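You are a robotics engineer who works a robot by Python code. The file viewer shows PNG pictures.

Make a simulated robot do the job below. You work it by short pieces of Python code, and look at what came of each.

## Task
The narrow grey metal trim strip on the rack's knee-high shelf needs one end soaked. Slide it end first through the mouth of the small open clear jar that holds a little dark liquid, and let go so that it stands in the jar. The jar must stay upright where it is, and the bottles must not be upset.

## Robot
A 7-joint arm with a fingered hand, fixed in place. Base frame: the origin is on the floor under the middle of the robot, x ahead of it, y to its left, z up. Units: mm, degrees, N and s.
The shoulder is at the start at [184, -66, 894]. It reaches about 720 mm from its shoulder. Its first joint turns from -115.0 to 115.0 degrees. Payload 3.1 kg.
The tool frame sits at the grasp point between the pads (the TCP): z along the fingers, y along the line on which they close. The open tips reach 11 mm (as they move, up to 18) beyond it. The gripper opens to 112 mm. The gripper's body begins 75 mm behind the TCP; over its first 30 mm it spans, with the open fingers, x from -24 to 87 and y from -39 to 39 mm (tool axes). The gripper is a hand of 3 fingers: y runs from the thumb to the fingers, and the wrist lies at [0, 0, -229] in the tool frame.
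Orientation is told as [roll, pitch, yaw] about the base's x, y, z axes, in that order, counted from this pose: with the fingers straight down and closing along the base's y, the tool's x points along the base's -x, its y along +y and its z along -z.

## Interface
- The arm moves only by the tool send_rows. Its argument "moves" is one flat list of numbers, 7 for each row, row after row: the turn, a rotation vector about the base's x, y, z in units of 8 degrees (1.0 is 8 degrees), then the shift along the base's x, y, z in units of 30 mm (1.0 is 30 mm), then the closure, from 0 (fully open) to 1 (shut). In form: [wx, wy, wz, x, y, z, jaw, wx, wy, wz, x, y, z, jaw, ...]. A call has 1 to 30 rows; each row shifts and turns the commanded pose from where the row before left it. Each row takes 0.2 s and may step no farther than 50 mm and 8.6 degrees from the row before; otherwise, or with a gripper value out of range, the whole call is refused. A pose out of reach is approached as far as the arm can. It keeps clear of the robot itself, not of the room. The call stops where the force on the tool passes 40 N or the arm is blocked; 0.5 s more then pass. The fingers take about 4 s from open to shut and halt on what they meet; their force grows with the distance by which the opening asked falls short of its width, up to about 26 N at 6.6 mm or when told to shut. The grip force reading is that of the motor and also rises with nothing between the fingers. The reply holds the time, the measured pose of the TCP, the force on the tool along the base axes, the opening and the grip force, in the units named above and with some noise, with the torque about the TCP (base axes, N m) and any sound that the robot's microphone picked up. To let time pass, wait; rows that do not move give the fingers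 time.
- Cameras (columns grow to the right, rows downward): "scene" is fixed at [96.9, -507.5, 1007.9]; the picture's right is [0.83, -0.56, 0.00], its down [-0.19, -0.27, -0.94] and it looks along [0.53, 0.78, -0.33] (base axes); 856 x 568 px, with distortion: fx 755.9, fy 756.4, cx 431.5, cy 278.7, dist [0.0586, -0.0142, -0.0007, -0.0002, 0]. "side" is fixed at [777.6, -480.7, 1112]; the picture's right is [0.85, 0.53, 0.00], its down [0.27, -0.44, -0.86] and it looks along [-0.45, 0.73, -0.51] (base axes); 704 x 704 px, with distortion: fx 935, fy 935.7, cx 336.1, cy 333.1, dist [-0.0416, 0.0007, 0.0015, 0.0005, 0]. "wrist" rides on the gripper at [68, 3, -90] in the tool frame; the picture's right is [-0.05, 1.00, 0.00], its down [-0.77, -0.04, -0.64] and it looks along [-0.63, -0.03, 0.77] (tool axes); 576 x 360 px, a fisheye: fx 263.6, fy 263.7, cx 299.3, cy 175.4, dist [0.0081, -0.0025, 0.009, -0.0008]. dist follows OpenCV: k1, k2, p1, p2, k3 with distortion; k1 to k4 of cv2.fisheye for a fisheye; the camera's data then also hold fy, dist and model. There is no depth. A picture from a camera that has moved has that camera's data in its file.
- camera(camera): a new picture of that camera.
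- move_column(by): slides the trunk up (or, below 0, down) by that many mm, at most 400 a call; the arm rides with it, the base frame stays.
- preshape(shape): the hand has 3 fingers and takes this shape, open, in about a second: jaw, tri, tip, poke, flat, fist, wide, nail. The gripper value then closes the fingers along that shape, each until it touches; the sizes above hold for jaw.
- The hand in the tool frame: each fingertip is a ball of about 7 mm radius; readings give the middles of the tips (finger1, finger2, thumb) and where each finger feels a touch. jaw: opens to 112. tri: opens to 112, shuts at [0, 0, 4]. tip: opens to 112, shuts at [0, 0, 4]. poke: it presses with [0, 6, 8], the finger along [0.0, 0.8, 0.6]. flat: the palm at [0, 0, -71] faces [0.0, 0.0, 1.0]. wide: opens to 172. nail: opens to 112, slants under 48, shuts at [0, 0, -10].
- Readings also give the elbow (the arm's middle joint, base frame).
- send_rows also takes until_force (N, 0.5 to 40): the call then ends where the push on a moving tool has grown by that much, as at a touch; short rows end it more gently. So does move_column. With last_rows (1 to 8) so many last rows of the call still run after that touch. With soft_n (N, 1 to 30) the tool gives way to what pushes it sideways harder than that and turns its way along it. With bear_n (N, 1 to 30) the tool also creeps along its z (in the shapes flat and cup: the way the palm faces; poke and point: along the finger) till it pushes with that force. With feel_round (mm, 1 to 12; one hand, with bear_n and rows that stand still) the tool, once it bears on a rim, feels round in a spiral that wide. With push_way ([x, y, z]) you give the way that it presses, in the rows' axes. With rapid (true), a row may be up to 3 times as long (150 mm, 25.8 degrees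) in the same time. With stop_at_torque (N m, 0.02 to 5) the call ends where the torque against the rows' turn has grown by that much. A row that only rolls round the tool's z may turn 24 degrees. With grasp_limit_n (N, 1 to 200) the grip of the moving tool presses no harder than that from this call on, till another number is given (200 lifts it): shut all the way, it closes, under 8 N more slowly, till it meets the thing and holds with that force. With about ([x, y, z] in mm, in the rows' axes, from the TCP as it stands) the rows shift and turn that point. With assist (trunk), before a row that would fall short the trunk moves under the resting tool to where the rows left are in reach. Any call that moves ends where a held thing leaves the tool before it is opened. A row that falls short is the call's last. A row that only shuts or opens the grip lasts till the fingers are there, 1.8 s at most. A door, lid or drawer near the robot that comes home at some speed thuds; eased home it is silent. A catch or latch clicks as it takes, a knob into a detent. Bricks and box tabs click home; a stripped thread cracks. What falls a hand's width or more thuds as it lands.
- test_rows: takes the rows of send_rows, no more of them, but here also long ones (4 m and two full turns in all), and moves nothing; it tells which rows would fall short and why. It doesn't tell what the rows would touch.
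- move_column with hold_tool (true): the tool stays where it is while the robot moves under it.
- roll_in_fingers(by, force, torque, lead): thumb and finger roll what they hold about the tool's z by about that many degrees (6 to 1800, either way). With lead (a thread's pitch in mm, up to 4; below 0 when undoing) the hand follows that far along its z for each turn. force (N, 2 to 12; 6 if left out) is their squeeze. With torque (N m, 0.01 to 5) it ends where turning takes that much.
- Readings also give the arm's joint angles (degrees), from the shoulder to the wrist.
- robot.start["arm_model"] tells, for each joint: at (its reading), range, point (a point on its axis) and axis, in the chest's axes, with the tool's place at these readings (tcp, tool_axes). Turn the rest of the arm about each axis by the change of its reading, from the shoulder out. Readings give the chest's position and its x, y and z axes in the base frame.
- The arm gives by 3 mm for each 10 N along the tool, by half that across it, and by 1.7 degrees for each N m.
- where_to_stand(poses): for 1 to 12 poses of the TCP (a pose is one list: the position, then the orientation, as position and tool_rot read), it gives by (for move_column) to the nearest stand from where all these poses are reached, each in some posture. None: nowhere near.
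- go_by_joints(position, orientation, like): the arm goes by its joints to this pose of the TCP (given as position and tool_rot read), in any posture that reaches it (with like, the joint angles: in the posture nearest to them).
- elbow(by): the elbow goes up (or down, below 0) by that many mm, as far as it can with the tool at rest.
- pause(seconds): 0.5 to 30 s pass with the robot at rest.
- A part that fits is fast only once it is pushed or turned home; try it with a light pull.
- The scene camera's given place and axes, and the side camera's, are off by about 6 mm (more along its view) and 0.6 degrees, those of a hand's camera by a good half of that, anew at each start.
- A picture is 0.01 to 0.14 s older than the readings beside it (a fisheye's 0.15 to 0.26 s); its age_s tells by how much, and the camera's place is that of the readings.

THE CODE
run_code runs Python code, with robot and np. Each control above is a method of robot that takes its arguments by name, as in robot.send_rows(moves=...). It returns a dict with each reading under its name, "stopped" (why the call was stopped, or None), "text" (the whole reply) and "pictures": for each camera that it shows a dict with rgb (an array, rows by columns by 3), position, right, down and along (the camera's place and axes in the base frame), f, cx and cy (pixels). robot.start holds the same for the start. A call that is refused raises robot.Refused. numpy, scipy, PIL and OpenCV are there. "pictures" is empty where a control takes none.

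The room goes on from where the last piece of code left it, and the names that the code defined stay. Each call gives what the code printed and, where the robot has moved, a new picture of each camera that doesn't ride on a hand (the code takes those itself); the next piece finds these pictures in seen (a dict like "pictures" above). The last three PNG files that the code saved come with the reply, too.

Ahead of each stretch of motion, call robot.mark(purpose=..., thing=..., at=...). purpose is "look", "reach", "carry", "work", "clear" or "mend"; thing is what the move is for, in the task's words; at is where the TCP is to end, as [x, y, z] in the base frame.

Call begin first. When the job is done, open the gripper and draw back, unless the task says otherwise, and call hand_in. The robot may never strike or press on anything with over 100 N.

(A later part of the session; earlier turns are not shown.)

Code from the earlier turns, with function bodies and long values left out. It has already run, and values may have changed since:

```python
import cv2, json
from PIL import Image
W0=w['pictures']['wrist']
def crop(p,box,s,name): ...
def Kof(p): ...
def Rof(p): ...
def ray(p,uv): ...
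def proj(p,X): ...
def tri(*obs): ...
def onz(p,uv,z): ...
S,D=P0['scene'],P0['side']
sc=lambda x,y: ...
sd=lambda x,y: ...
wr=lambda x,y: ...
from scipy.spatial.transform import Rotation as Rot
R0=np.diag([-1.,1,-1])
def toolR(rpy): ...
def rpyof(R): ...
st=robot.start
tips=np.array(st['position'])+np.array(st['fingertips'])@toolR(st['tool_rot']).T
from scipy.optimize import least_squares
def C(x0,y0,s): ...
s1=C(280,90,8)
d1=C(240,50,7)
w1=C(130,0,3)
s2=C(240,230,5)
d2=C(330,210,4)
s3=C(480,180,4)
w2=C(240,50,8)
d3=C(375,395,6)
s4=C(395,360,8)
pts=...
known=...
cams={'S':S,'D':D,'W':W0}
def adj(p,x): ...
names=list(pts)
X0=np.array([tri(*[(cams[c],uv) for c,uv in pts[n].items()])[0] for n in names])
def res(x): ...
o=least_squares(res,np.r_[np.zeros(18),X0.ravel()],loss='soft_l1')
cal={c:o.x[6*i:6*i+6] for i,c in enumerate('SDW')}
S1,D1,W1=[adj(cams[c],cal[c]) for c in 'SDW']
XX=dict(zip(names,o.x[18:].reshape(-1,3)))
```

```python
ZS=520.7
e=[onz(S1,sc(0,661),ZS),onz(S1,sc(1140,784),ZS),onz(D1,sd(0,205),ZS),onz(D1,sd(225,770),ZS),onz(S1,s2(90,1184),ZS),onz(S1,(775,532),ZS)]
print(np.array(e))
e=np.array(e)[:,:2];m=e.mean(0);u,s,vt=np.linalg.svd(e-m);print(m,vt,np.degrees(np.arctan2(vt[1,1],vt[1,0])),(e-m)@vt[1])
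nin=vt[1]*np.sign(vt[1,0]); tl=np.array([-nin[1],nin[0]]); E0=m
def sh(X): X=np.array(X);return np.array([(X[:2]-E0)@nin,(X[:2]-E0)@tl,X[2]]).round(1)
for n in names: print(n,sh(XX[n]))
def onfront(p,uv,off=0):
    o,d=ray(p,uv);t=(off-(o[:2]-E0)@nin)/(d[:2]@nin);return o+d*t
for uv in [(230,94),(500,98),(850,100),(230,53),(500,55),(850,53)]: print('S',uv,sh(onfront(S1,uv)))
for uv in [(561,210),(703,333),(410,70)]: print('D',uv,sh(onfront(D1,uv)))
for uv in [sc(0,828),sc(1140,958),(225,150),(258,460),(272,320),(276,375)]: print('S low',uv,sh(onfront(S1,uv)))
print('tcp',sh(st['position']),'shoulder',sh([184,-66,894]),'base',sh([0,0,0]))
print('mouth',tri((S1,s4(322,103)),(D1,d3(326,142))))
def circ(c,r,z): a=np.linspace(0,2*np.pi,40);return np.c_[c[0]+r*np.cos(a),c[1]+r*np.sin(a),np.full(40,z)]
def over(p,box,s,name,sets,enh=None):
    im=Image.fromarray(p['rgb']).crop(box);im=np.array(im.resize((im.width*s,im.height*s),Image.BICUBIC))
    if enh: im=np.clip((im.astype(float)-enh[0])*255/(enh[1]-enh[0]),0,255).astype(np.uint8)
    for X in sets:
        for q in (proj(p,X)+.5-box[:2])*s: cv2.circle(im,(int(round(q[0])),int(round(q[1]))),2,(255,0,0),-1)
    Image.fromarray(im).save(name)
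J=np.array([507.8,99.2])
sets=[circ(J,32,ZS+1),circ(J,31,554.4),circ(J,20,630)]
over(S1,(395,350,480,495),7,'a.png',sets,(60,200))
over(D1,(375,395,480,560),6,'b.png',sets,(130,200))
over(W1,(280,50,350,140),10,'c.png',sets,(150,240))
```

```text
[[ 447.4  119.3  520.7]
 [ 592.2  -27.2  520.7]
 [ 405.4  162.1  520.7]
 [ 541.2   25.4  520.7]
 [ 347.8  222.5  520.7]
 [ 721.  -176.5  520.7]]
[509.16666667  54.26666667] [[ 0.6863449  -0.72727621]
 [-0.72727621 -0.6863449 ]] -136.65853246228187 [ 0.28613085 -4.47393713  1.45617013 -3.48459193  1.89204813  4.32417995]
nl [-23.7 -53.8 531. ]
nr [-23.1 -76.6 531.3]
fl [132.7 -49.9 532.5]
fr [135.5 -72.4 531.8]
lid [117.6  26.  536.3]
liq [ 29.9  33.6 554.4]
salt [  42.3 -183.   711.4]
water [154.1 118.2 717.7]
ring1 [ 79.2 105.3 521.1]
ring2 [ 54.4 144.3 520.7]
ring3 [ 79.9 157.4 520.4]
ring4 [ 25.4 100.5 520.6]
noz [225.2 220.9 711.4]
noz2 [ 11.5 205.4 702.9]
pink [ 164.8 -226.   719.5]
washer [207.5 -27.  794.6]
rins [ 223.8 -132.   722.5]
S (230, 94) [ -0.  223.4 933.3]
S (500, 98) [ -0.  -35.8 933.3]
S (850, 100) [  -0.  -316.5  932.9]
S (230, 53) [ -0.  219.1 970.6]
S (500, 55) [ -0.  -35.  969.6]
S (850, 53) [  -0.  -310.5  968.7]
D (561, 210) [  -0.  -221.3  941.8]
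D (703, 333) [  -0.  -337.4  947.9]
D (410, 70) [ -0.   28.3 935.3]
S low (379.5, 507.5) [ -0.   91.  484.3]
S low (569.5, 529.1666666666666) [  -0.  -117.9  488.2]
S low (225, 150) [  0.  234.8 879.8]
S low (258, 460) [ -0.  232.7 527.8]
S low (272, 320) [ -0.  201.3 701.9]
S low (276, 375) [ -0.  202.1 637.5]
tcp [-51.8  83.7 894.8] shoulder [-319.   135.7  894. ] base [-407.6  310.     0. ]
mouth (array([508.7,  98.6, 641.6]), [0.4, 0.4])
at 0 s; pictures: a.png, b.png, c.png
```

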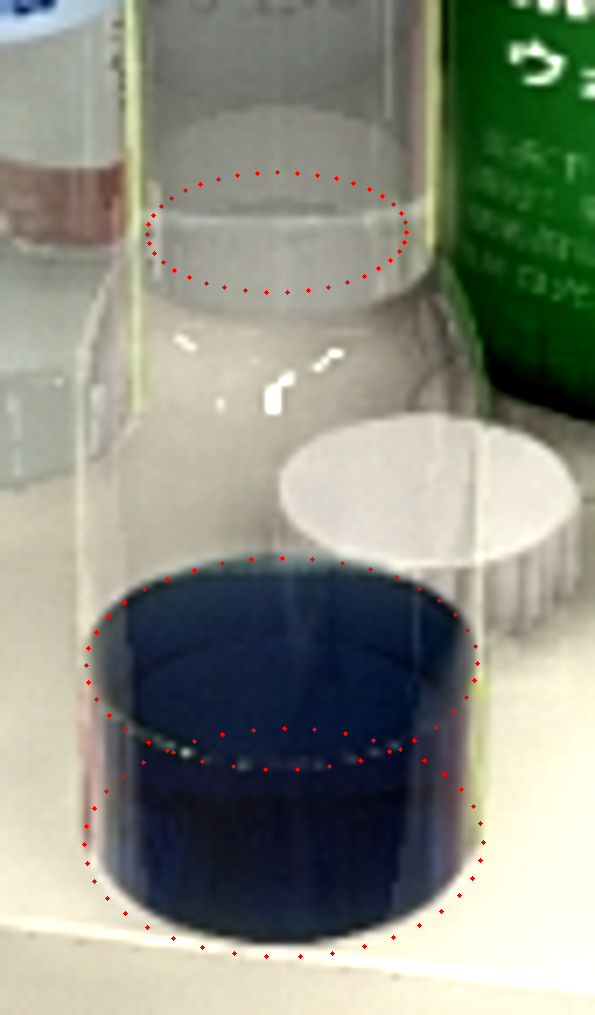

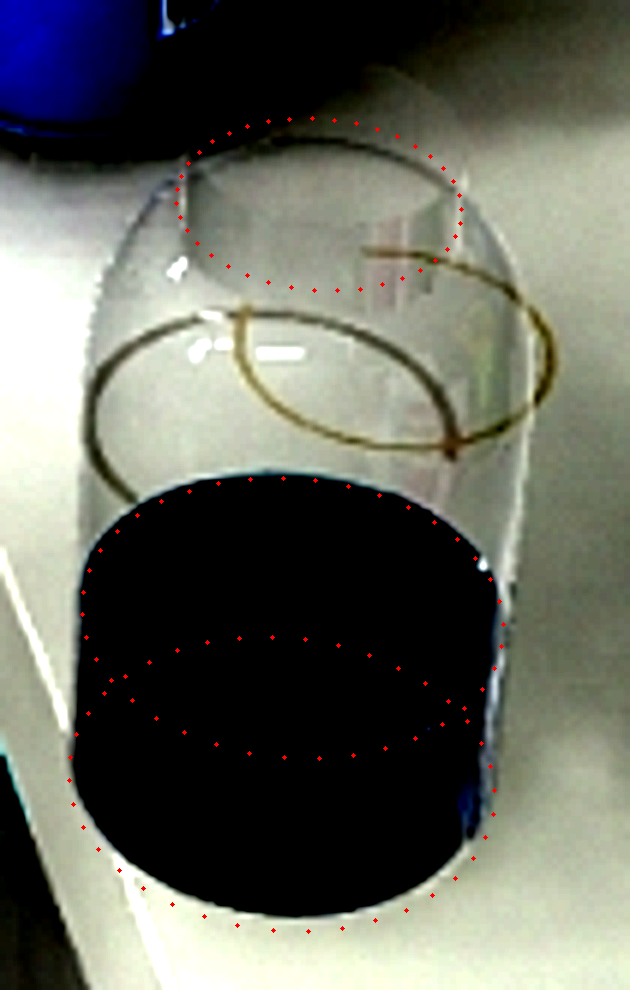

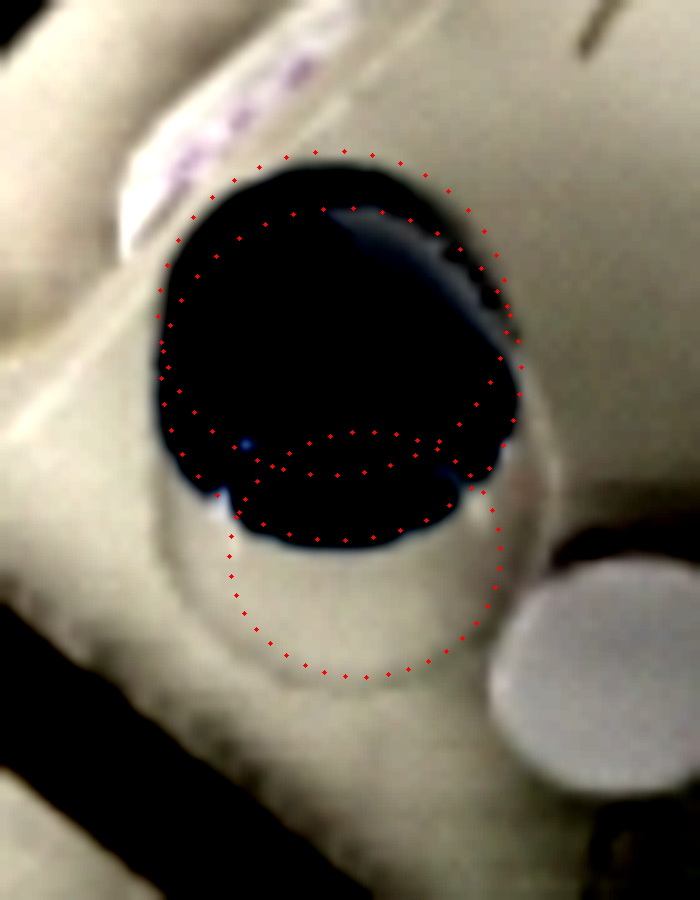

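```python
e5=e[:5];m=e5.mean(0);u,s,vt=np.linalg.svd(e5-m);nin=vt[1]*np.sign(vt[1,0]); tl=np.array([-nin[1],nin[0]]); E0=m
print(nin,(e5-m)@nin)
for n in ['nl','nr','fl','fr','liq','salt','washer']: print(n,sh(XX[n]))
for uv in [(230,94),(500,98),(850,100),(230,53),(500,55),(850,53)]: print('S',uv,sh(onfront(S1,uv)))
for uv in [d2(920,0),d2(1200,265),(703,333)]: print('D',uv,sh(onfront(D1,uv)))
for uv in [wr(530,655),wr(775,560),wr(945,465),wr(1150,318)]: print('W',uv,sh(onfront(W1,uv)),sh(onz(W1,uv,933)))
AM=st['arm_model']
def fk(q,r=st):
    T=np.eye(4);ps=[]
    for i in range(7):
        a=np.array(AM['axis'][i]);a=a/np.linalg.norm(a);p=np.array(AM['point'][i])
        ps.append((T@np.r_[p,1])[:3])
        R=Rot.from_rotvec(a*np.radians(q[i]-AM['at'][i])).as_matrix();M=np.eye(4);M[:3,:3]=R;M[:3,3]=p-R@p;T=T@M
    Cx=np.array(r['chest axes']).T;cp=np.array(r['chest position'])
    return cp+Cx@(T@np.r_[AM['tcp'],1])[:3],Cx@T[:3,:3]@np.array(AM['tool_axes']).T,np.array(ps)@Cx.T+cp
rng=np.array(AM['range'])
def ik(p,R,q0):
    def f(q):
        a,b,_=fk(q);return np.r_[a-p,300*Rot.from_matrix(b@R.T).as_rotvec(),.02*(q-q0)]
    o=least_squares(f,np.clip(q0,rng[:,0]+.01,rng[:,1]-.01),bounds=(rng[:,0],rng[:,1]));return o.x,np.linalg.norm(o.fun[:6])
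near=(XX['nl']+XX['nr'])/2;far=(XX['fl']+XX['fr'])/2
sv=far-near;print('len',np.linalg.norm(sv),'az',np.degrees(np.arctan2(sv[1],sv[0])));sv[2]=0;sv/=np.linalg.norm(sv)
Rg=toolR([0,-8,44.8]);print(Rg)
pg=near+17*sv;pg[2]=532
q=np.array(st['joint angles'])
q,err=ik(pg,Rg,q);print(pg,q.round(),err,[sh(x) for x in fk(q)[2][3:]])
def Rfinal(phi):
    h=np.array([np.cos(np.radians(phi)),np.sin(np.radians(phi)),0]);dz=np.array([0,0,-1.])
    A=np.c_[sv,dz,np.cross(sv,dz)];B=np.c_[dz,h,np.cross(dz,h)];return B@A.T@Rg
for phi in [75,90,100]:
    Rf=Rfinal(phi);print(phi,rpyof(Rf),np.degrees(Rot.from_matrix(Rf@Rg.T).as_rotvec()))
    qq=q.copy()
    rv=Rot.from_matrix(Rf@Rg.T).as_rotvec()
    for t in np.linspace(0,1,11)[1:]:
        qq,err=ik(pg*(1-t)+t*np.array([508,99,800]),Rot.from_rotvec(rv*t).as_matrix()@Rg,qq)
    print(qq.round(),err,[sh(x) for x in fk(qq)[2][3:]])
    qq,err=ik(np.array([508,99,664]),Rf,qq);print(qq.round(),err,[sh(x) for x in fk(qq)[2][3:]])
Rf=Rfinal(90)
print(robot.where_to_stand(poses=[list(map(float,[*pg,*rpyof(Rg)])),list(map(float,[508,99,800,*rpyof(Rf)])),list(map(float,[508,99,664,*rpyof(Rf)]))])['text'])
```

```text
[0.71327541 0.70088386] [-0.60485557 -0.00206249 -0.56459335  0.48738292  0.6841285 ]
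nl [ -26.9 -115.9  531. ]
nr [ -26.8 -138.7  531.3]
fl [ 129.5 -115.1  532.5]
fr [ 131.9 -137.8  531.8]
liq [ 28.4 -29.6 554.4]
salt [  36.5 -246.4  711.4]
washer [204.8 -93.8 794.6]
S (230, 94) [  0.  159.6 933.6]
S (500, 98) [ -0.  -98.1 933. ]
S (850, 100) [  -0.  -381.6  932. ]
S (230, 53) [ -0.  155.4 970.7]
S (500, 55) [ -0.  -97.3 969.5]
S (850, 53) [  -0.  -375.5  968.3]
D (559.5, 209.5) [   0.  -269.5  935.2]
D (629.5, 275.75) [   0.  -336.1  935.4]
D (703, 333) [   0.  -388.2  939.8]
W (264.5, 327.0) [ -0.  -66.8 934. ] [  1.9 -69.5 933. ]
W (387.0, 279.5) [  0.   23.  934.1] [  2.1  21.9 933. ]
W (472.0, 232.0) [ -0.   65.4 933.9] [  1.6  65.3 933. ]
W (574.5, 158.5) [  0.  117.2 934.9] [  3.5 118.9 933. ]
len 157.515433942351 az 44.81759920961386
[[-7.02665243e-01 -7.04634210e-01  9.87531598e-02]
 [-6.97776758e-01  7.09570737e-01  9.80661280e-02]
 [-1.39173101e-01  6.93889390e-18 -9.90268069e-01]]
[548.97626874   2.78134962 532.        ] [  47.  -59.   76.   74.   11.   24. -132.] 0.02378308164014757 [array([-162.5,  -51.6,  938.5]), array([-107.3,  -86.3,  892.3]), array([ -41.7, -127.4,  758.6]), array([ -32. , -127.3,  689.3])]
75 [  -0.12645534   81.99998077 -105.12522468] [  57.27177979   98.83398592 -110.28932687]
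[ 41. -35.  49. 118.  97.  80. -76.] 0.003657968514300683 [array([-221.4,  -78.7, 1044.8]), array([-189.9, -116.9,  982. ]), array([-166.8, -144.8,  831.9]), array([-107.1, -109.7,  822.1])]
[ 38. -32.  80.  97.  98.  82. -87.] 0.00679306352288322 [array([-194.3, -110.5,  921.2]), array([-171.4, -139.2,  850.2]), array([-166.8, -144.8,  695.9]), array([-107.1, -109.7,  686.2])]
90 [ -0.12645534  81.99998077 -90.12522468] [  41.90754272  100.72000281 -100.72000281]
[ 32. -23.  54. 102.  78.  86. -66.] 0.0034625485842074725 [array([-203.4,  -91.8, 1025.3]), array([-167.9, -140.3,  972.8]), array([-130.4, -191.5,  831.9]), array([ -81.8, -142.1,  822.1])]
[ 30. -19.  84.  80.  78.  85. -74.] 0.007943516347560887 [array([-184.7, -114.6,  905.3]), array([-154.8, -157. ,  844.5]), array([-130.4, -191.5,  695.9]), array([ -81.8, -142. ,  686.2])]
100 [ -0.12645534  81.99998077 -80.12522468] [ 32.06420715 101.13307624 -94.02874642]
[ 25. -14.  59.  90.  68.  94. -60.] 0.003595911075586587 [array([-184.7,  -95.8, 1007.7]), array([-146.5, -150.2,  963.4]), array([-100. , -216.6,  831.9]), array([ -60.7, -159.5,  822.1])]
[ 22. -11.  89.  65.  67.  92. -66.] 0.01083840274815802 [array([-172.4, -109.9,  885.8]), array([-137.7, -160.9,  834.9]), array([-100. , -216.6,  695.9]), array([ -60.7, -159.5,  686.2])]
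by: 0.0
at 0 s; pictures: scene, side
```

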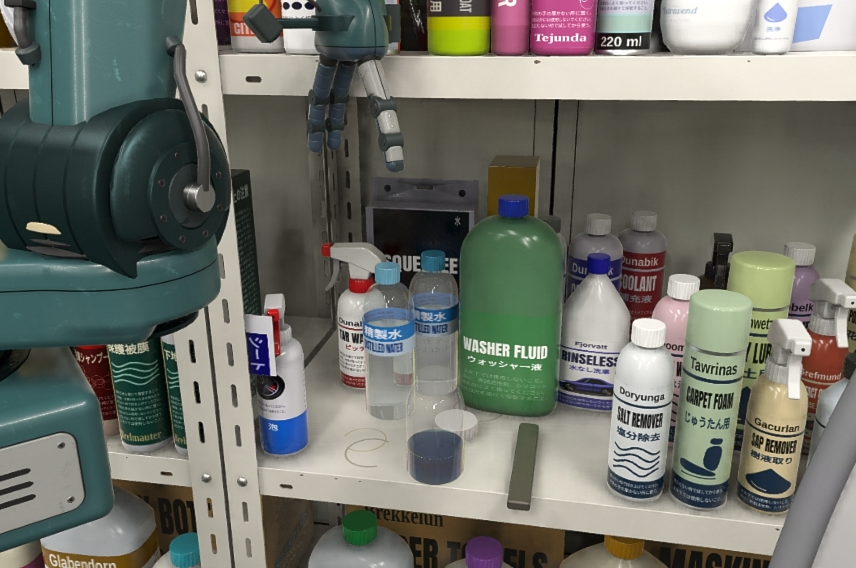

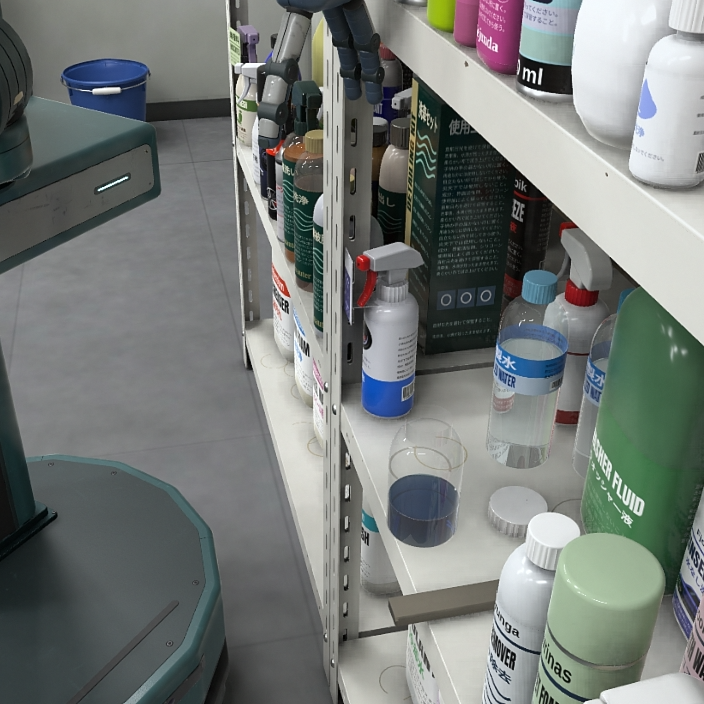

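```python
def us(d,l,z): return np.r_[E0+d*nin+l*tl,z]
def bez(P,t):
    P=[np.array(x,float) for x in P]
    while len(P)>1: P=[a*(1-t)+b*t for a,b in zip(P,P[1:])]
    return P[0]
def slerp(A,B,t): return Rot.from_rotvec(Rot.from_matrix(B@A.T).as_rotvec()*t).as_matrix()@A
def rows(p,R,way):
    out=[]
    for p2,R2,j in way:
        w=np.degrees(Rot.from_matrix(R2@R.T).as_rotvec());d=p2-p
        assert np.linalg.norm(w)<8.55 and np.linalg.norm(d)<49.5,(w,d)
        out+=[*(w/8),*(d/30),j];p,R=p2,R2
    return [float(x) for x in out]
sm=lambda t:(lambda u:u*u*(3-2*u))(min(max(t,0),1))
def dist_upper(X):
    d,l,z=sh(X);return np.hypot(min(d,0),max(933-z,0))
def check(way,q):
    for p,R,j in way:
        q,err=ik(p,R,q);ps=fk(q)[2]
        seg=[ps[4]+(ps[5]-ps[4])*t for t in np.linspace(-.4,1,10)]+[ps[5]+(p-ps[5])*t for t in np.linspace(0,.6,6)]
        print(sh(p),q.round(),round(err,1),'upper',round(min(map(dist_upper,seg))))
    return q
pc=np.array(st['position'],float);Rc=toolR(st['tool_rot'])
pg[2]=530
ppre=pg+np.array([0,0,40.])-5*sv
s0=sh(pc)
N=18
way=[]
for i in range(1,N+1):
    t=sm(i/N)*.8+.2*i/N
    way.append((bez([pc,us(-125,s0[1]-40,860),us(-85,-140,680),ppre],t),slerp(Rc,Rg,sm(i/12)),min(.6,.6*i/12)))
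qg=check(way,np.array(st['joint angles']))
mv=rows(pc,Rc,way)
print(robot.test_rows(moves=mv)['text'])
print(onz(W1,wr(290,55),30),onz(W1,wr(180,118),30),onz(W1,wr(140,130),600))
```

```text
[-56.1  19.8 892.8] [ 29. -61.   2. 103.   0.  75. -59.] 0.0 upper 56
[-62.2  15.5 888.6] [ 30. -61.   1. 105.  -0.  73. -62.] 0.0 upper 63
[-69.6   9.  881.6] [ 32. -62.   1. 108.  -0.  70. -67.] 0.0 upper 72
[-7.700e+01  1.000e-01  8.711e+02] [ 35. -63.   1. 110.   0.  67. -74.] 0.0 upper 80
[-83.6 -11.3 856.6] [ 38. -64.   1. 113.   0.  62. -81.] 0.0 upper 88
[-88.3 -24.8 837.9] [ 41. -64.   4. 116.   1.  57. -90.] 0.0 upper 95
[-90.7 -40.1 815.2] [ 44. -64.   7. 117.   2.  51. -99.] 0.0 upper 101
[-90.3 -56.2 789.2] [  46.  -63.   12.  118.    3.   44. -108.] 0.0 upper 106
[-87.1 -72.4 760.6] [  48.  -62.   19.  117.    5.   38. -117.] 0.0 upper 108
[-81.4 -87.6 730.7] [  49.  -61.   26.  115.    7.   33. -125.] 0.0 upper 108
[ -73.5 -100.9  700.7] [  49.  -60.   33.  111.    9.   29. -130.] 0.0 upper 105
[ -64.  -111.8  671.8] [  48.  -58.   40.  107.   10.   26. -134.] 0.0 upper 102
[ -53.7 -119.8  645.2] [  47.  -56.   47.  103.   11.   24. -135.] 0.0 upper 104
[ -43.3 -124.9  621.8] [  45.  -55.   53.   98.   12.   23. -136.] 0.0 upper 104
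[ -33.5 -127.5  602.2] [  44.  -53.   57.   94.   12.   22. -136.] 0.0 upper 102
[ -25.  -128.2  586.9] [  42.  -52.   61.   91.   12.   22. -136.] 0.0 upper 100
[ -18.6 -127.8  576.1] [  41.  -51.   64.   89.   13.   21. -136.] 0.0 upper 98
[ -14.8 -127.3  570. ] [  40.  -50.   65.   88.   13.   21. -136.] 0.0 upper 97
every row is in reach
fingertips at the last pose, as now bent (base frame): [[495.0, 35.0, 564.0], [509.0, 49.0, 567.0], [590.0, -46.0, 567.0]]
[ 381.4 -509.    30. ] [ 438.9 -836.3   30. ] [ 380.7 -346.   600. ]
at 0 s; pictures: scene, side
```

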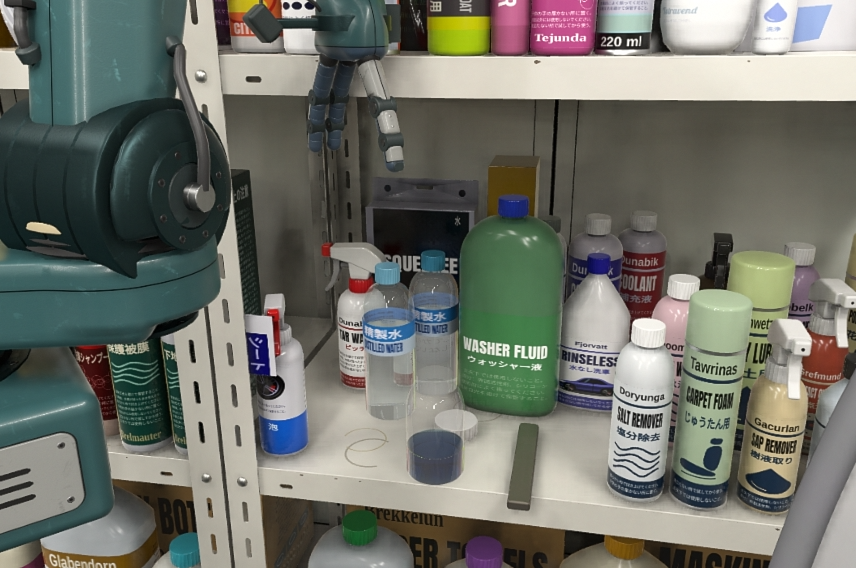

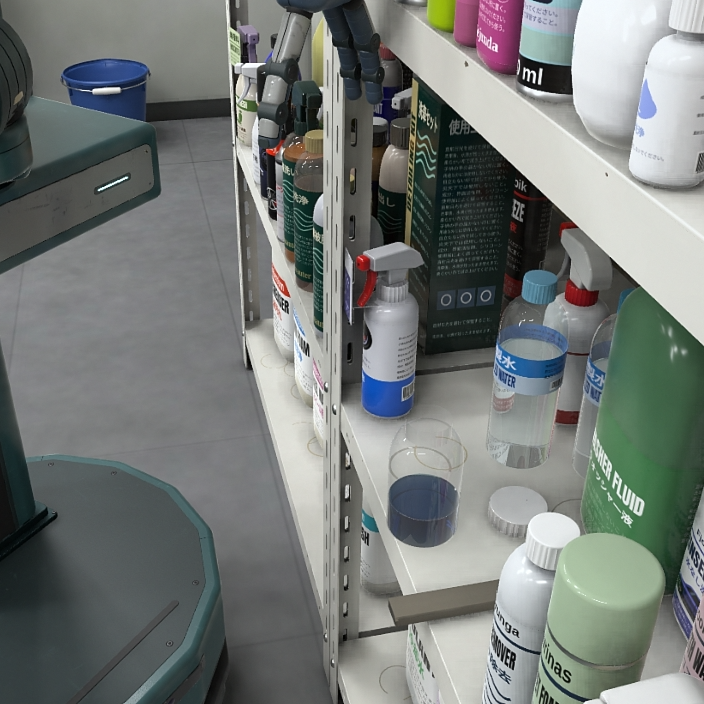

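```python
robot.mark(purpose='reach',thing='grey metal trim strip',at=[float(x) for x in pg])
r=robot.send_rows(moves=mv)
pc,Rc=way[-1][0],way[-1][1]
print(r['text']);print(pc,rpyof(Rc))
r1=r
w=robot.camera(camera='wrist');Wa=w['pictures']['wrist']
Sa=robot.camera(camera='scene')['pictures']['scene'];Da=robot.camera(camera='side')['pictures']['side']
crop(Wa,(0,0,576,360),2,'c.png')
crop(Sa,(440,400,600,530),7,'a.png')
crop(Da,(350,490,520,650),6,'b.png')
```

```text
time_s: 4.8
position: [545.1, -1.9, 572.0]
tool_rot: [-0.1, -7.8, 44.6]
wrist_force: [0.1, 0.0, -0.3]
ft_torque: [-0.03, -0.03, -0.02]
width: 44.0
finger_force: 0.0
shape: jaw
fingertips: [[10.1, 29.4, 4.9], [-10.0, 28.9, 5.1], [-0.1, -30.2, 3.8]]
joint angles: [38.5, -48.7, 63.9, 89.6, 12.6, 20.3, -135.9]
elbow: [393.0, -46.2, 990.2]
joints allow a turn about the tool's z of: [340.0, -40.0]
trunk travel left (down, up): [-491.0, 499.0]
chest position: [2.0, 1.0, 914.6]
chest axes: [[1.0, 0.0, -0.0018], [0.0, 1.0, -0.0005], [0.0018, 0.0005, 1.0]]
[545.42949741  -0.74291103 570.        ] [ 6.36110936e-15 -8.00000000e+00  4.48000000e+01]
at 5 s; pictures: scene, side, c.png, a.png, b.png
```

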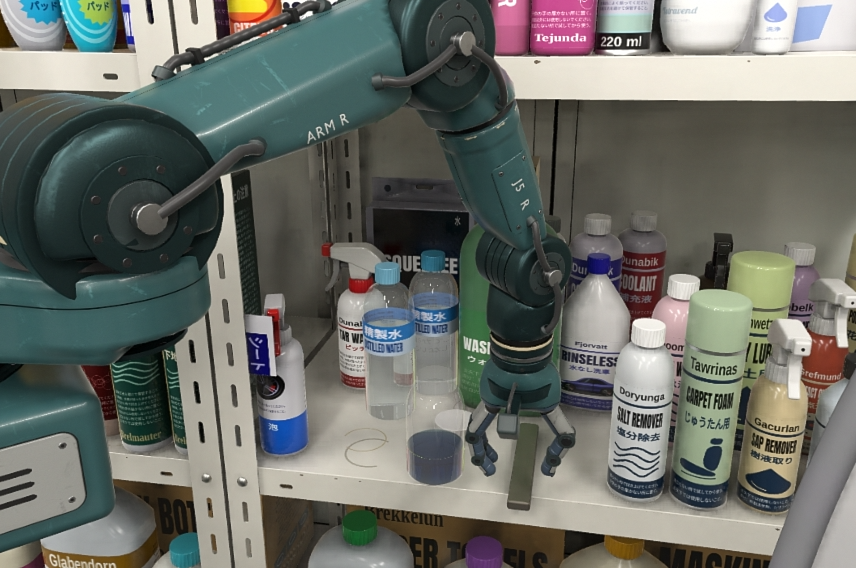

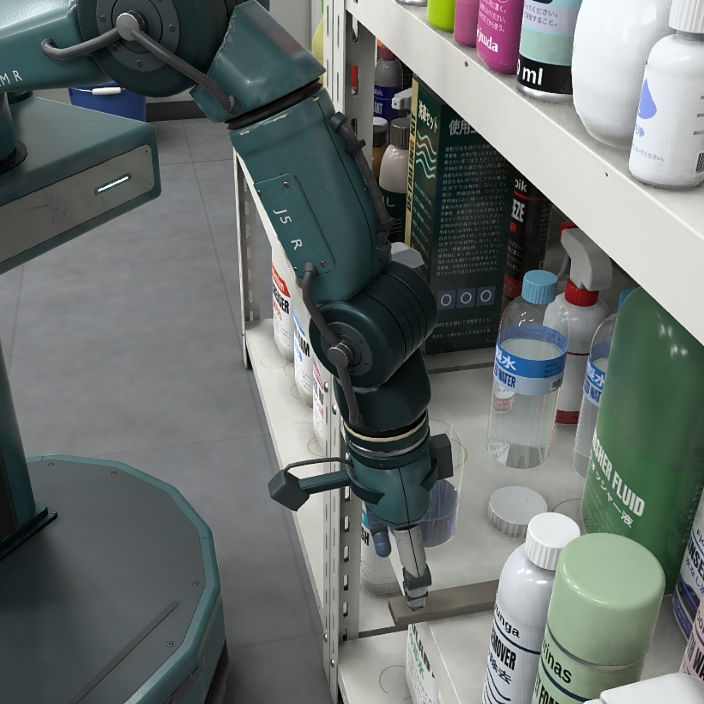

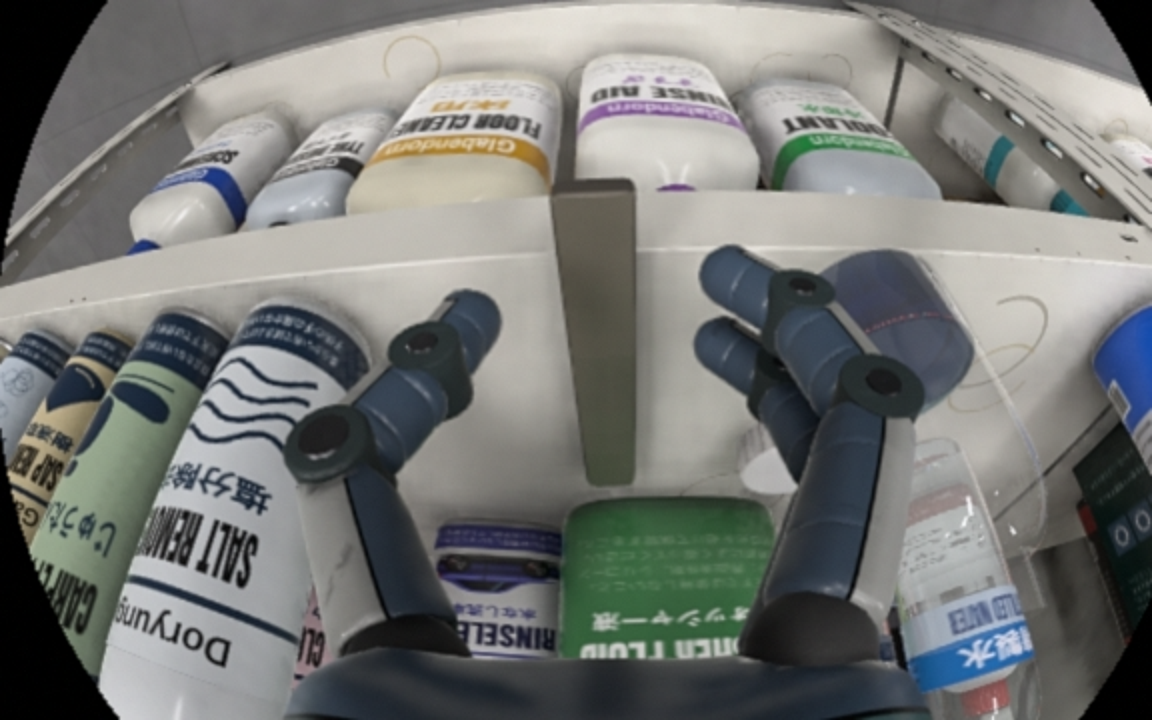

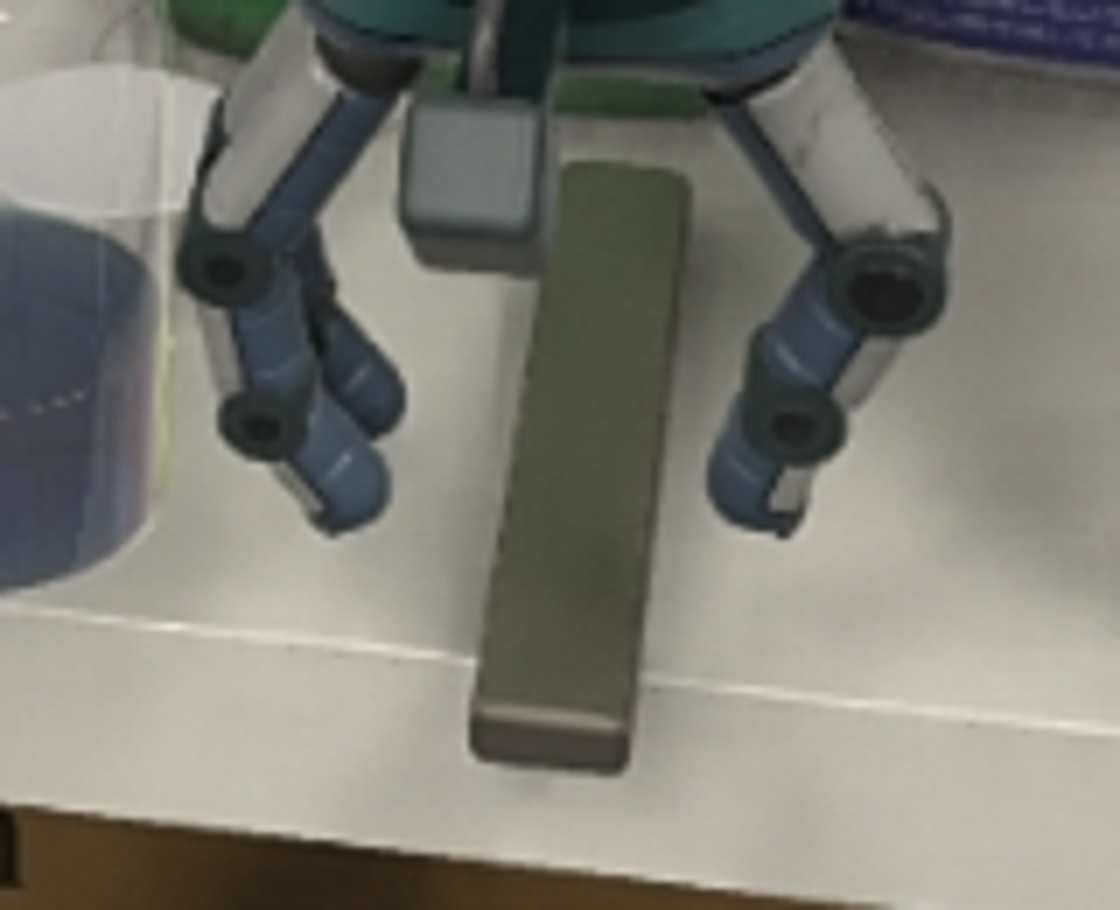

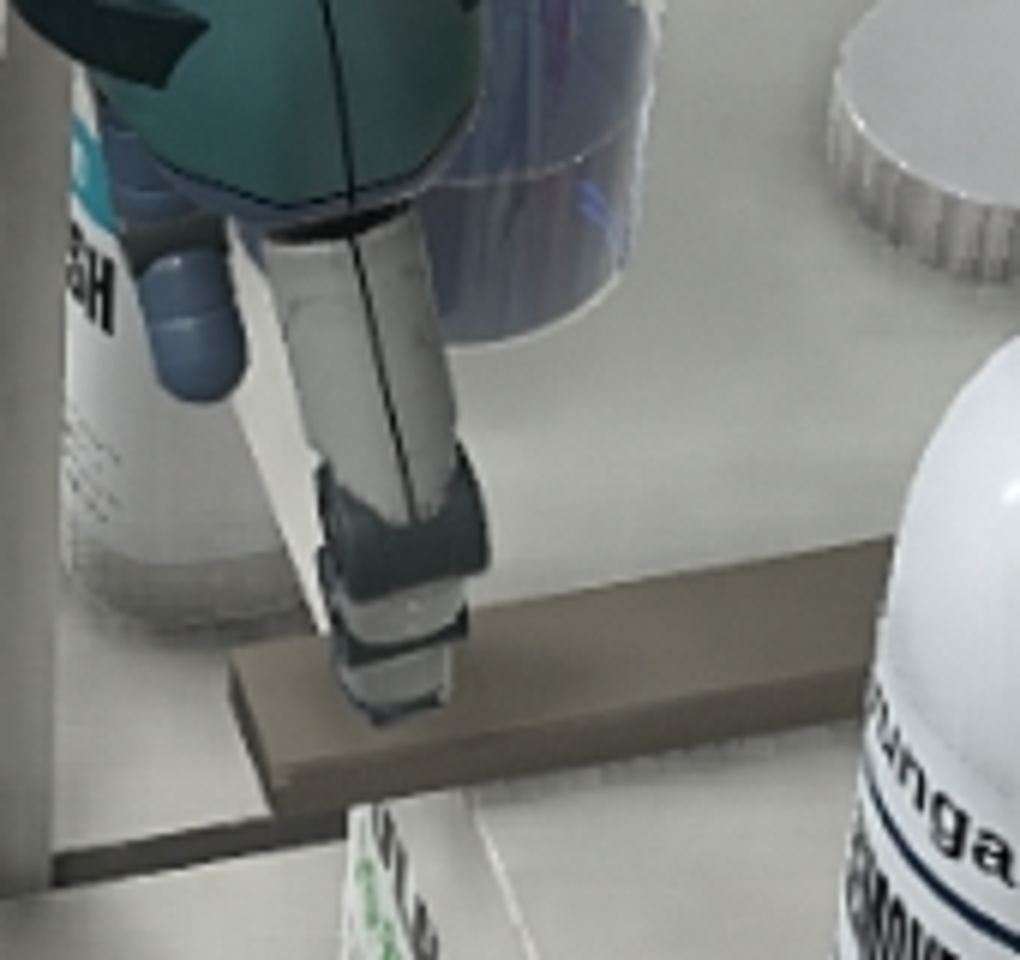

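```python
def tipsof(r): return np.array(r['position'])+np.array(r['fingertips'])@toolR(r['tool_rot']).T
t1=tipsof(r1);print(t1)
s5=C(440,400,7);d5=C(350,490,6)
print((proj(S1,t1)+.5-[440,400])*7);print((proj(D1,t1)+.5-[350,490])*6)
Wa1=adj(Wa,cal['W'])
print((proj(Wa1,t1)+.5)*2)
print((proj(Wa1,[XX[n] for n in ['nl','nr','fl','fr','ring4','ring2']])+.5)*2)
print(tri((S1,s5(345,485)),(D1,d5(202,358))))
print(w.keys(), Wa['position'])
over(Wa1,(220,70,400,260),6,'a.png',[np.array([XX[n] for n in ['nl','nr','fl','fr']]),t1])
over(Wa1,(400,110,560,330),5,'b.png',[circ(J,31,554.4),circ([508.5,98.8],20,641.6)])
```

```text
[[517.81626966  12.47313791 565.72377779]
 [532.36614217  26.1185504  568.25437612]
 [566.74230209 -22.98122006 568.30095674]]
[[358.80219751 482.6365235 ]
 [378.31122568 393.22612523]
 [776.02009404 471.40494732]]
[[214.16785698 370.09954272]
 [358.38061566 335.82285695]
 [414.82833982 673.19015268]]
[[728.08404406 269.24803989]
 [717.49720767 341.7414855 ]
 [461.90725378 320.37562306]]
[[ 637.86818136  184.11530628]
 [ 550.85571147  188.37627486]
 [ 635.91660552  483.23582544]
 [ 589.05127322  485.51938973]
 [1001.06720506  300.55140019]
 [1036.13825867  347.14362062]]
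(array([515.6,  13. , 566.1]), [0.2, 0.2])
dict_keys(['stopped', 'text', 'taken', 'pictures']) [486.4 -55.3 650.7]
at 5 s; pictures: a.png, b.png
```

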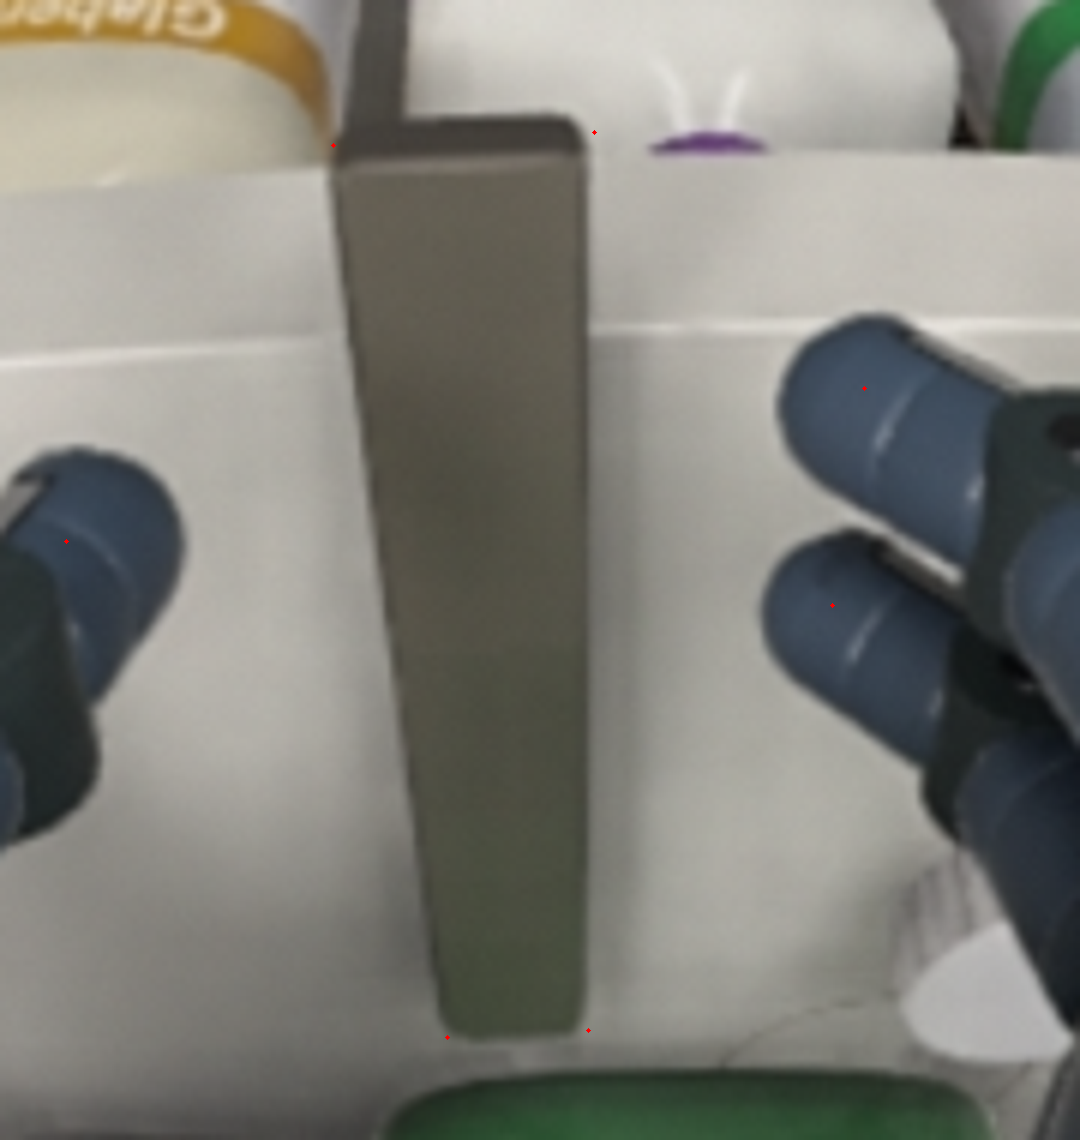

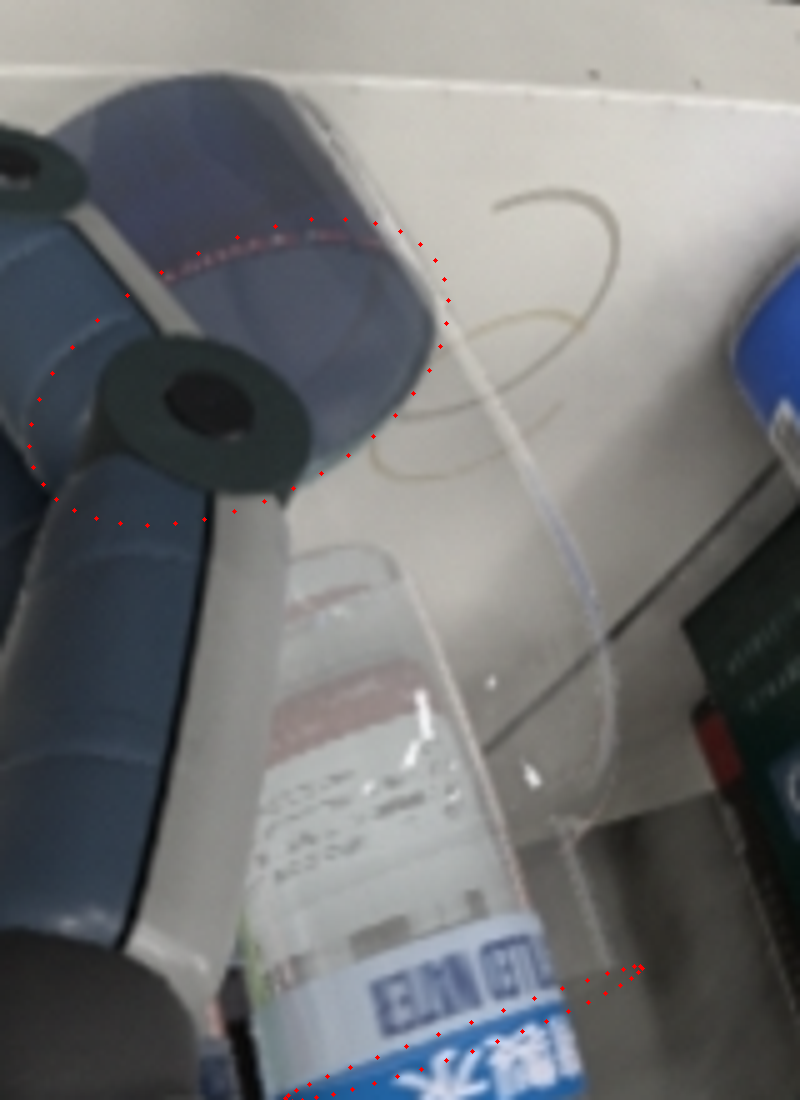

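```python
wa=C(220,70,6);wb=C(400,110,5)
pts['nl']['A']=wa(587,152);pts['nr']['A']=wa(331,166);pts['fl']['A']=wa(584,1036);pts['fr']['A']=wa(441,1040)
pts['ring4']['A']=wb(492,209);pts['ring2']['A']=wb(581,326);pts['ring3']['A']=wb(564,401)
known2=known+[('S',s5(345,485),t1[0]),('S',s5(364,396),t1[1]),('S',s5(757,482),t1[2]),('D',d5(202,358),t1[0]),('A',wa(864,400),t1[0]),('A',wa(836,608),t1[1]),('A',wa(88,540),t1[2])]
cams['A']=Wa
def camset(x):
    cs={c:adj(cams[c],x[6*i:6*i+6]) for i,c in enumerate('SD')}
    cs['W']=adj(W0,x[12:18]+x[18:24]);cs['A']=adj(Wa,x[12:18]+x[24:30]);return cs
def res2(x):
    cs=camset(x);X=x[30:].reshape(-1,3);r=[]
    for n,Xi in zip(names,X):
        for c,uv in pts[n].items(): r+=list((proj(cs[c],Xi)[0]-uv)/(1.2 if n.startswith('noz') else .5))
    for c,uv,Xk in known2: r+=list((proj(cs[c],Xk)[0]-uv)/(2.5 if c in 'WA' else 1.2))
    for i,c in enumerate('SDW'):
        k=.55 if c=='W' else 1
        r+=list(x[6*i:6*i+6]/(k*np.array([3.5,3.5,6,.35,.35,.35])))
    r+=list(x[18:30]/np.tile([.5,.5,.5,.12,.12,.12],2))
    return np.array(r)
o2=least_squares(res2,np.r_[o.x[:18],np.zeros(12),o.x[18:]],loss='soft_l1')
print(o2.cost,o2.x[:30].reshape(5,6).round(2))
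cal={c:o2.x[6*i:6*i+6] for i,c in enumerate('SDW')}
cs=camset(o2.x);S1,D1,W1,Wa1=[cs[c] for c in 'SDWA']
XX=dict(zip(names,o2.x[30:].reshape(-1,3)))
for n in names: print(n,XX[n].round(1),sh(XX[n]))
print('mouth',tri((S1,s4(322,103)),(D1,d3(326,142))))
print('bottom near mid',tri((S1,s5(548,769)),(Wa1,wa(458,117))),'top',tri((S1,s5(552,718)),(Wa1,wa(459,160))))
for z in [520,522,524]:
    print(z,[sh(onz(Wa1,wa(*uv),z)) for uv in [(300,344),(620,330)]],[sh(onz(S1,s5(*uv),z)) for uv in [(460,662),(660,682)]],sh(onz(D1,sd(225,770),z)))
print([sh(x) for x in t1])
```

```text
16.311249925582494 [[-0.52  2.64 -0.98  0.03  0.12 -0.37]
 [ 1.27  1.87  2.61  0.53  0.05  0.35]
 [ 0.47  0.91 -2.74  0.33 -0.11  0.22]
 [ 0.23  0.14  0.09  0.1  -0.06  0.02]
 [-0.19 -0.08 -0.14 -0.01  0.02  0.04]]
nl [531.   -1.2 530.8] [ -25.4 -117.5  530.8]
nr [547.1 -17.2 531. ] [ -25.1 -140.2  531. ]
fl [642.2 109.4 532.8] [ 131.4 -116.5  532.8]
fr [660.2  94.8 531.7] [ 134.  -139.5  531.7]
lid [578.9 154.1 536.4] [117.5 -40.3 536.4]
liq [509.7  99.2 554.1] [ 29.7 -30.9 554.1]
salt [667.3 -49.8 712.3] [  37.7 -247.7  712.3]
water [541.1 246.2 718. ] [155.2  52.  718. ]
ring1 [496.3 185.4 520.7] [ 80.6  39.9 520.7]
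ring2 [451.5 196.7 520.2] [ 56.6  79.3 520.2]
ring3 [460.7 223.8 519.7] [ 82.1  92.3 519.7]
ring4 [460.7 145.  519.9] [ 26.9  36.1 519.9]
noz [522.  370.2 711.5] [228.5 153.7 711.5]
noz2 [377.2 211.6 702.3] [ 14.  142.1 702.3]
pink [786.2   3.4 720.9] [ 159.8 -293.1  720.9]
washer [679.9 177.8 795.6] [206.2 -94.2 795.6]
rins [764.5 112.5 723.7] [ 220.8 -200.   723.7]
mouth (array([510.1,  98.6, 641.6]), [0.4, 0.4])
bottom near mid (array([540.4,  -8. , 520.1]), [0.1, 0.1]) top (array([540. ,  -8.5, 529.3]), [0.2, 0.2])
520 [array([   2.9, -147. ,  520. ]), array([   2.5, -113.4,  520. ])] [array([ 4.000e-01, -1.133e+02,  5.200e+02]), array([   1.1, -143.6,  520. ])] [   2.2 -106.8  520. ]
522 [array([   1.3, -146.6,  522. ]), array([   1.1, -113.5,  522. ])] [array([  -2.5, -113.5,  522. ]), array([  -1.7, -143.7,  522. ])] [   1.6 -108.5  522. ]
524 [array([-1.000e-01, -1.463e+02,  5.240e+02]), array([-4.000e-01, -1.137e+02,  5.240e+02])] [array([  -5.4, -113.8,  524. ]), array([  -4.6, -143.8,  524. ])] [   1.  -110.3  524. ]
[array([-25.3, -98.5, 565.7]), array([ -5.3, -99. , 568.3]), array([ -15.2, -158.1,  568.3])]
at 5 s; pictures: none, as the robot has not moved
```

```python
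near=(XX['nl']+XX['nr'])/2;far=(XX['fl']+XX['fr'])/2
sv=far-near;sv[2]=0;LEN=np.linalg.norm(sv);sv/=LEN;az=np.degrees(np.arctan2(sv[1],sv[0]));print(LEN,az)
Rg=toolR([0,-10,az])
pg=near+16*sv;pg[2]=531.0
pm=np.array(r['position']);Rm=toolR(r['tool_rot'])
fr=[.12,.25,.38,.5,.62,.73,.82,.89,.94,.97,.99,1.]
way=[(np.r_[(pm+(pg-pm)*min(1,t/.7))[:2],pm[2]+(pg[2]-pm[2])*t],slerp(Rm,Rg,min(1,t/.7)),.6+.06*min(1,t/.5)) for t in fr]
robot.mark(purpose='reach',thing='grey metal trim strip',at=[float(x) for x in pg])
r=robot.send_rows(moves=rows(pm,Rm,way),until_force=3)
print(r['text']);print(pg,[sh(x) for x in tipsof(r)])
def snap():
    return [adj(robot.camera(camera=c)['pictures'][c],cal[k]) for c,k in [('scene','S'),('side','D'),('wrist','W')]]
Sb,Db,Wb=snap()
crop(Wb,(170,60,430,300),4,'c.png')
crop(Sb,(460,440,590,540),8,'a.png')
crop(Db,(350,540,480,670),7,'b.png')
```

```text
157.98249279922567 44.799560708372624
time_s: 7.5
position: [550.0, 0.9, 529.3]
tool_rot: [-0.1, -9.8, 44.9]
wrist_force: [-0.4, 0.1, 1.0]
ft_torque: [0.04, -0.02, 0.02]
width: 37.9
finger_force: 0.1
shape: jaw
fingertips: [[10.2, 24.6, 4.3], [-9.9, 24.6, 4.1], [-0.2, -27.2, 3.6]]
touch: [-, [-10.6, 25.3, 12.5], -]
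joint angles: [39.5, -49.6, 73.3, 82.5, 19.5, 17.0, -143.2]
elbow: [401.1, -47.8, 949.2]
joints allow a turn about the tool's z of: [350.0, -40.0]
trunk travel left (down, up): [-491.0, 499.0]
chest position: [2.0, 1.0, 914.7]
chest axes: [[1.0, 0.0, -0.0018], [0.0, 1.0, -0.0005], [0.0018, 0.0005, 1.0]]
[550.44327487   2.07715545 531.        ] [array([ -19.9, -104.8,  523.3]), array([-1.000e-01, -1.046e+02,  5.269e+02]), array([  -9.4, -156.5,  525.8])]
at 8 s; pictures: scene, side, c.png, a.png, b.png
```

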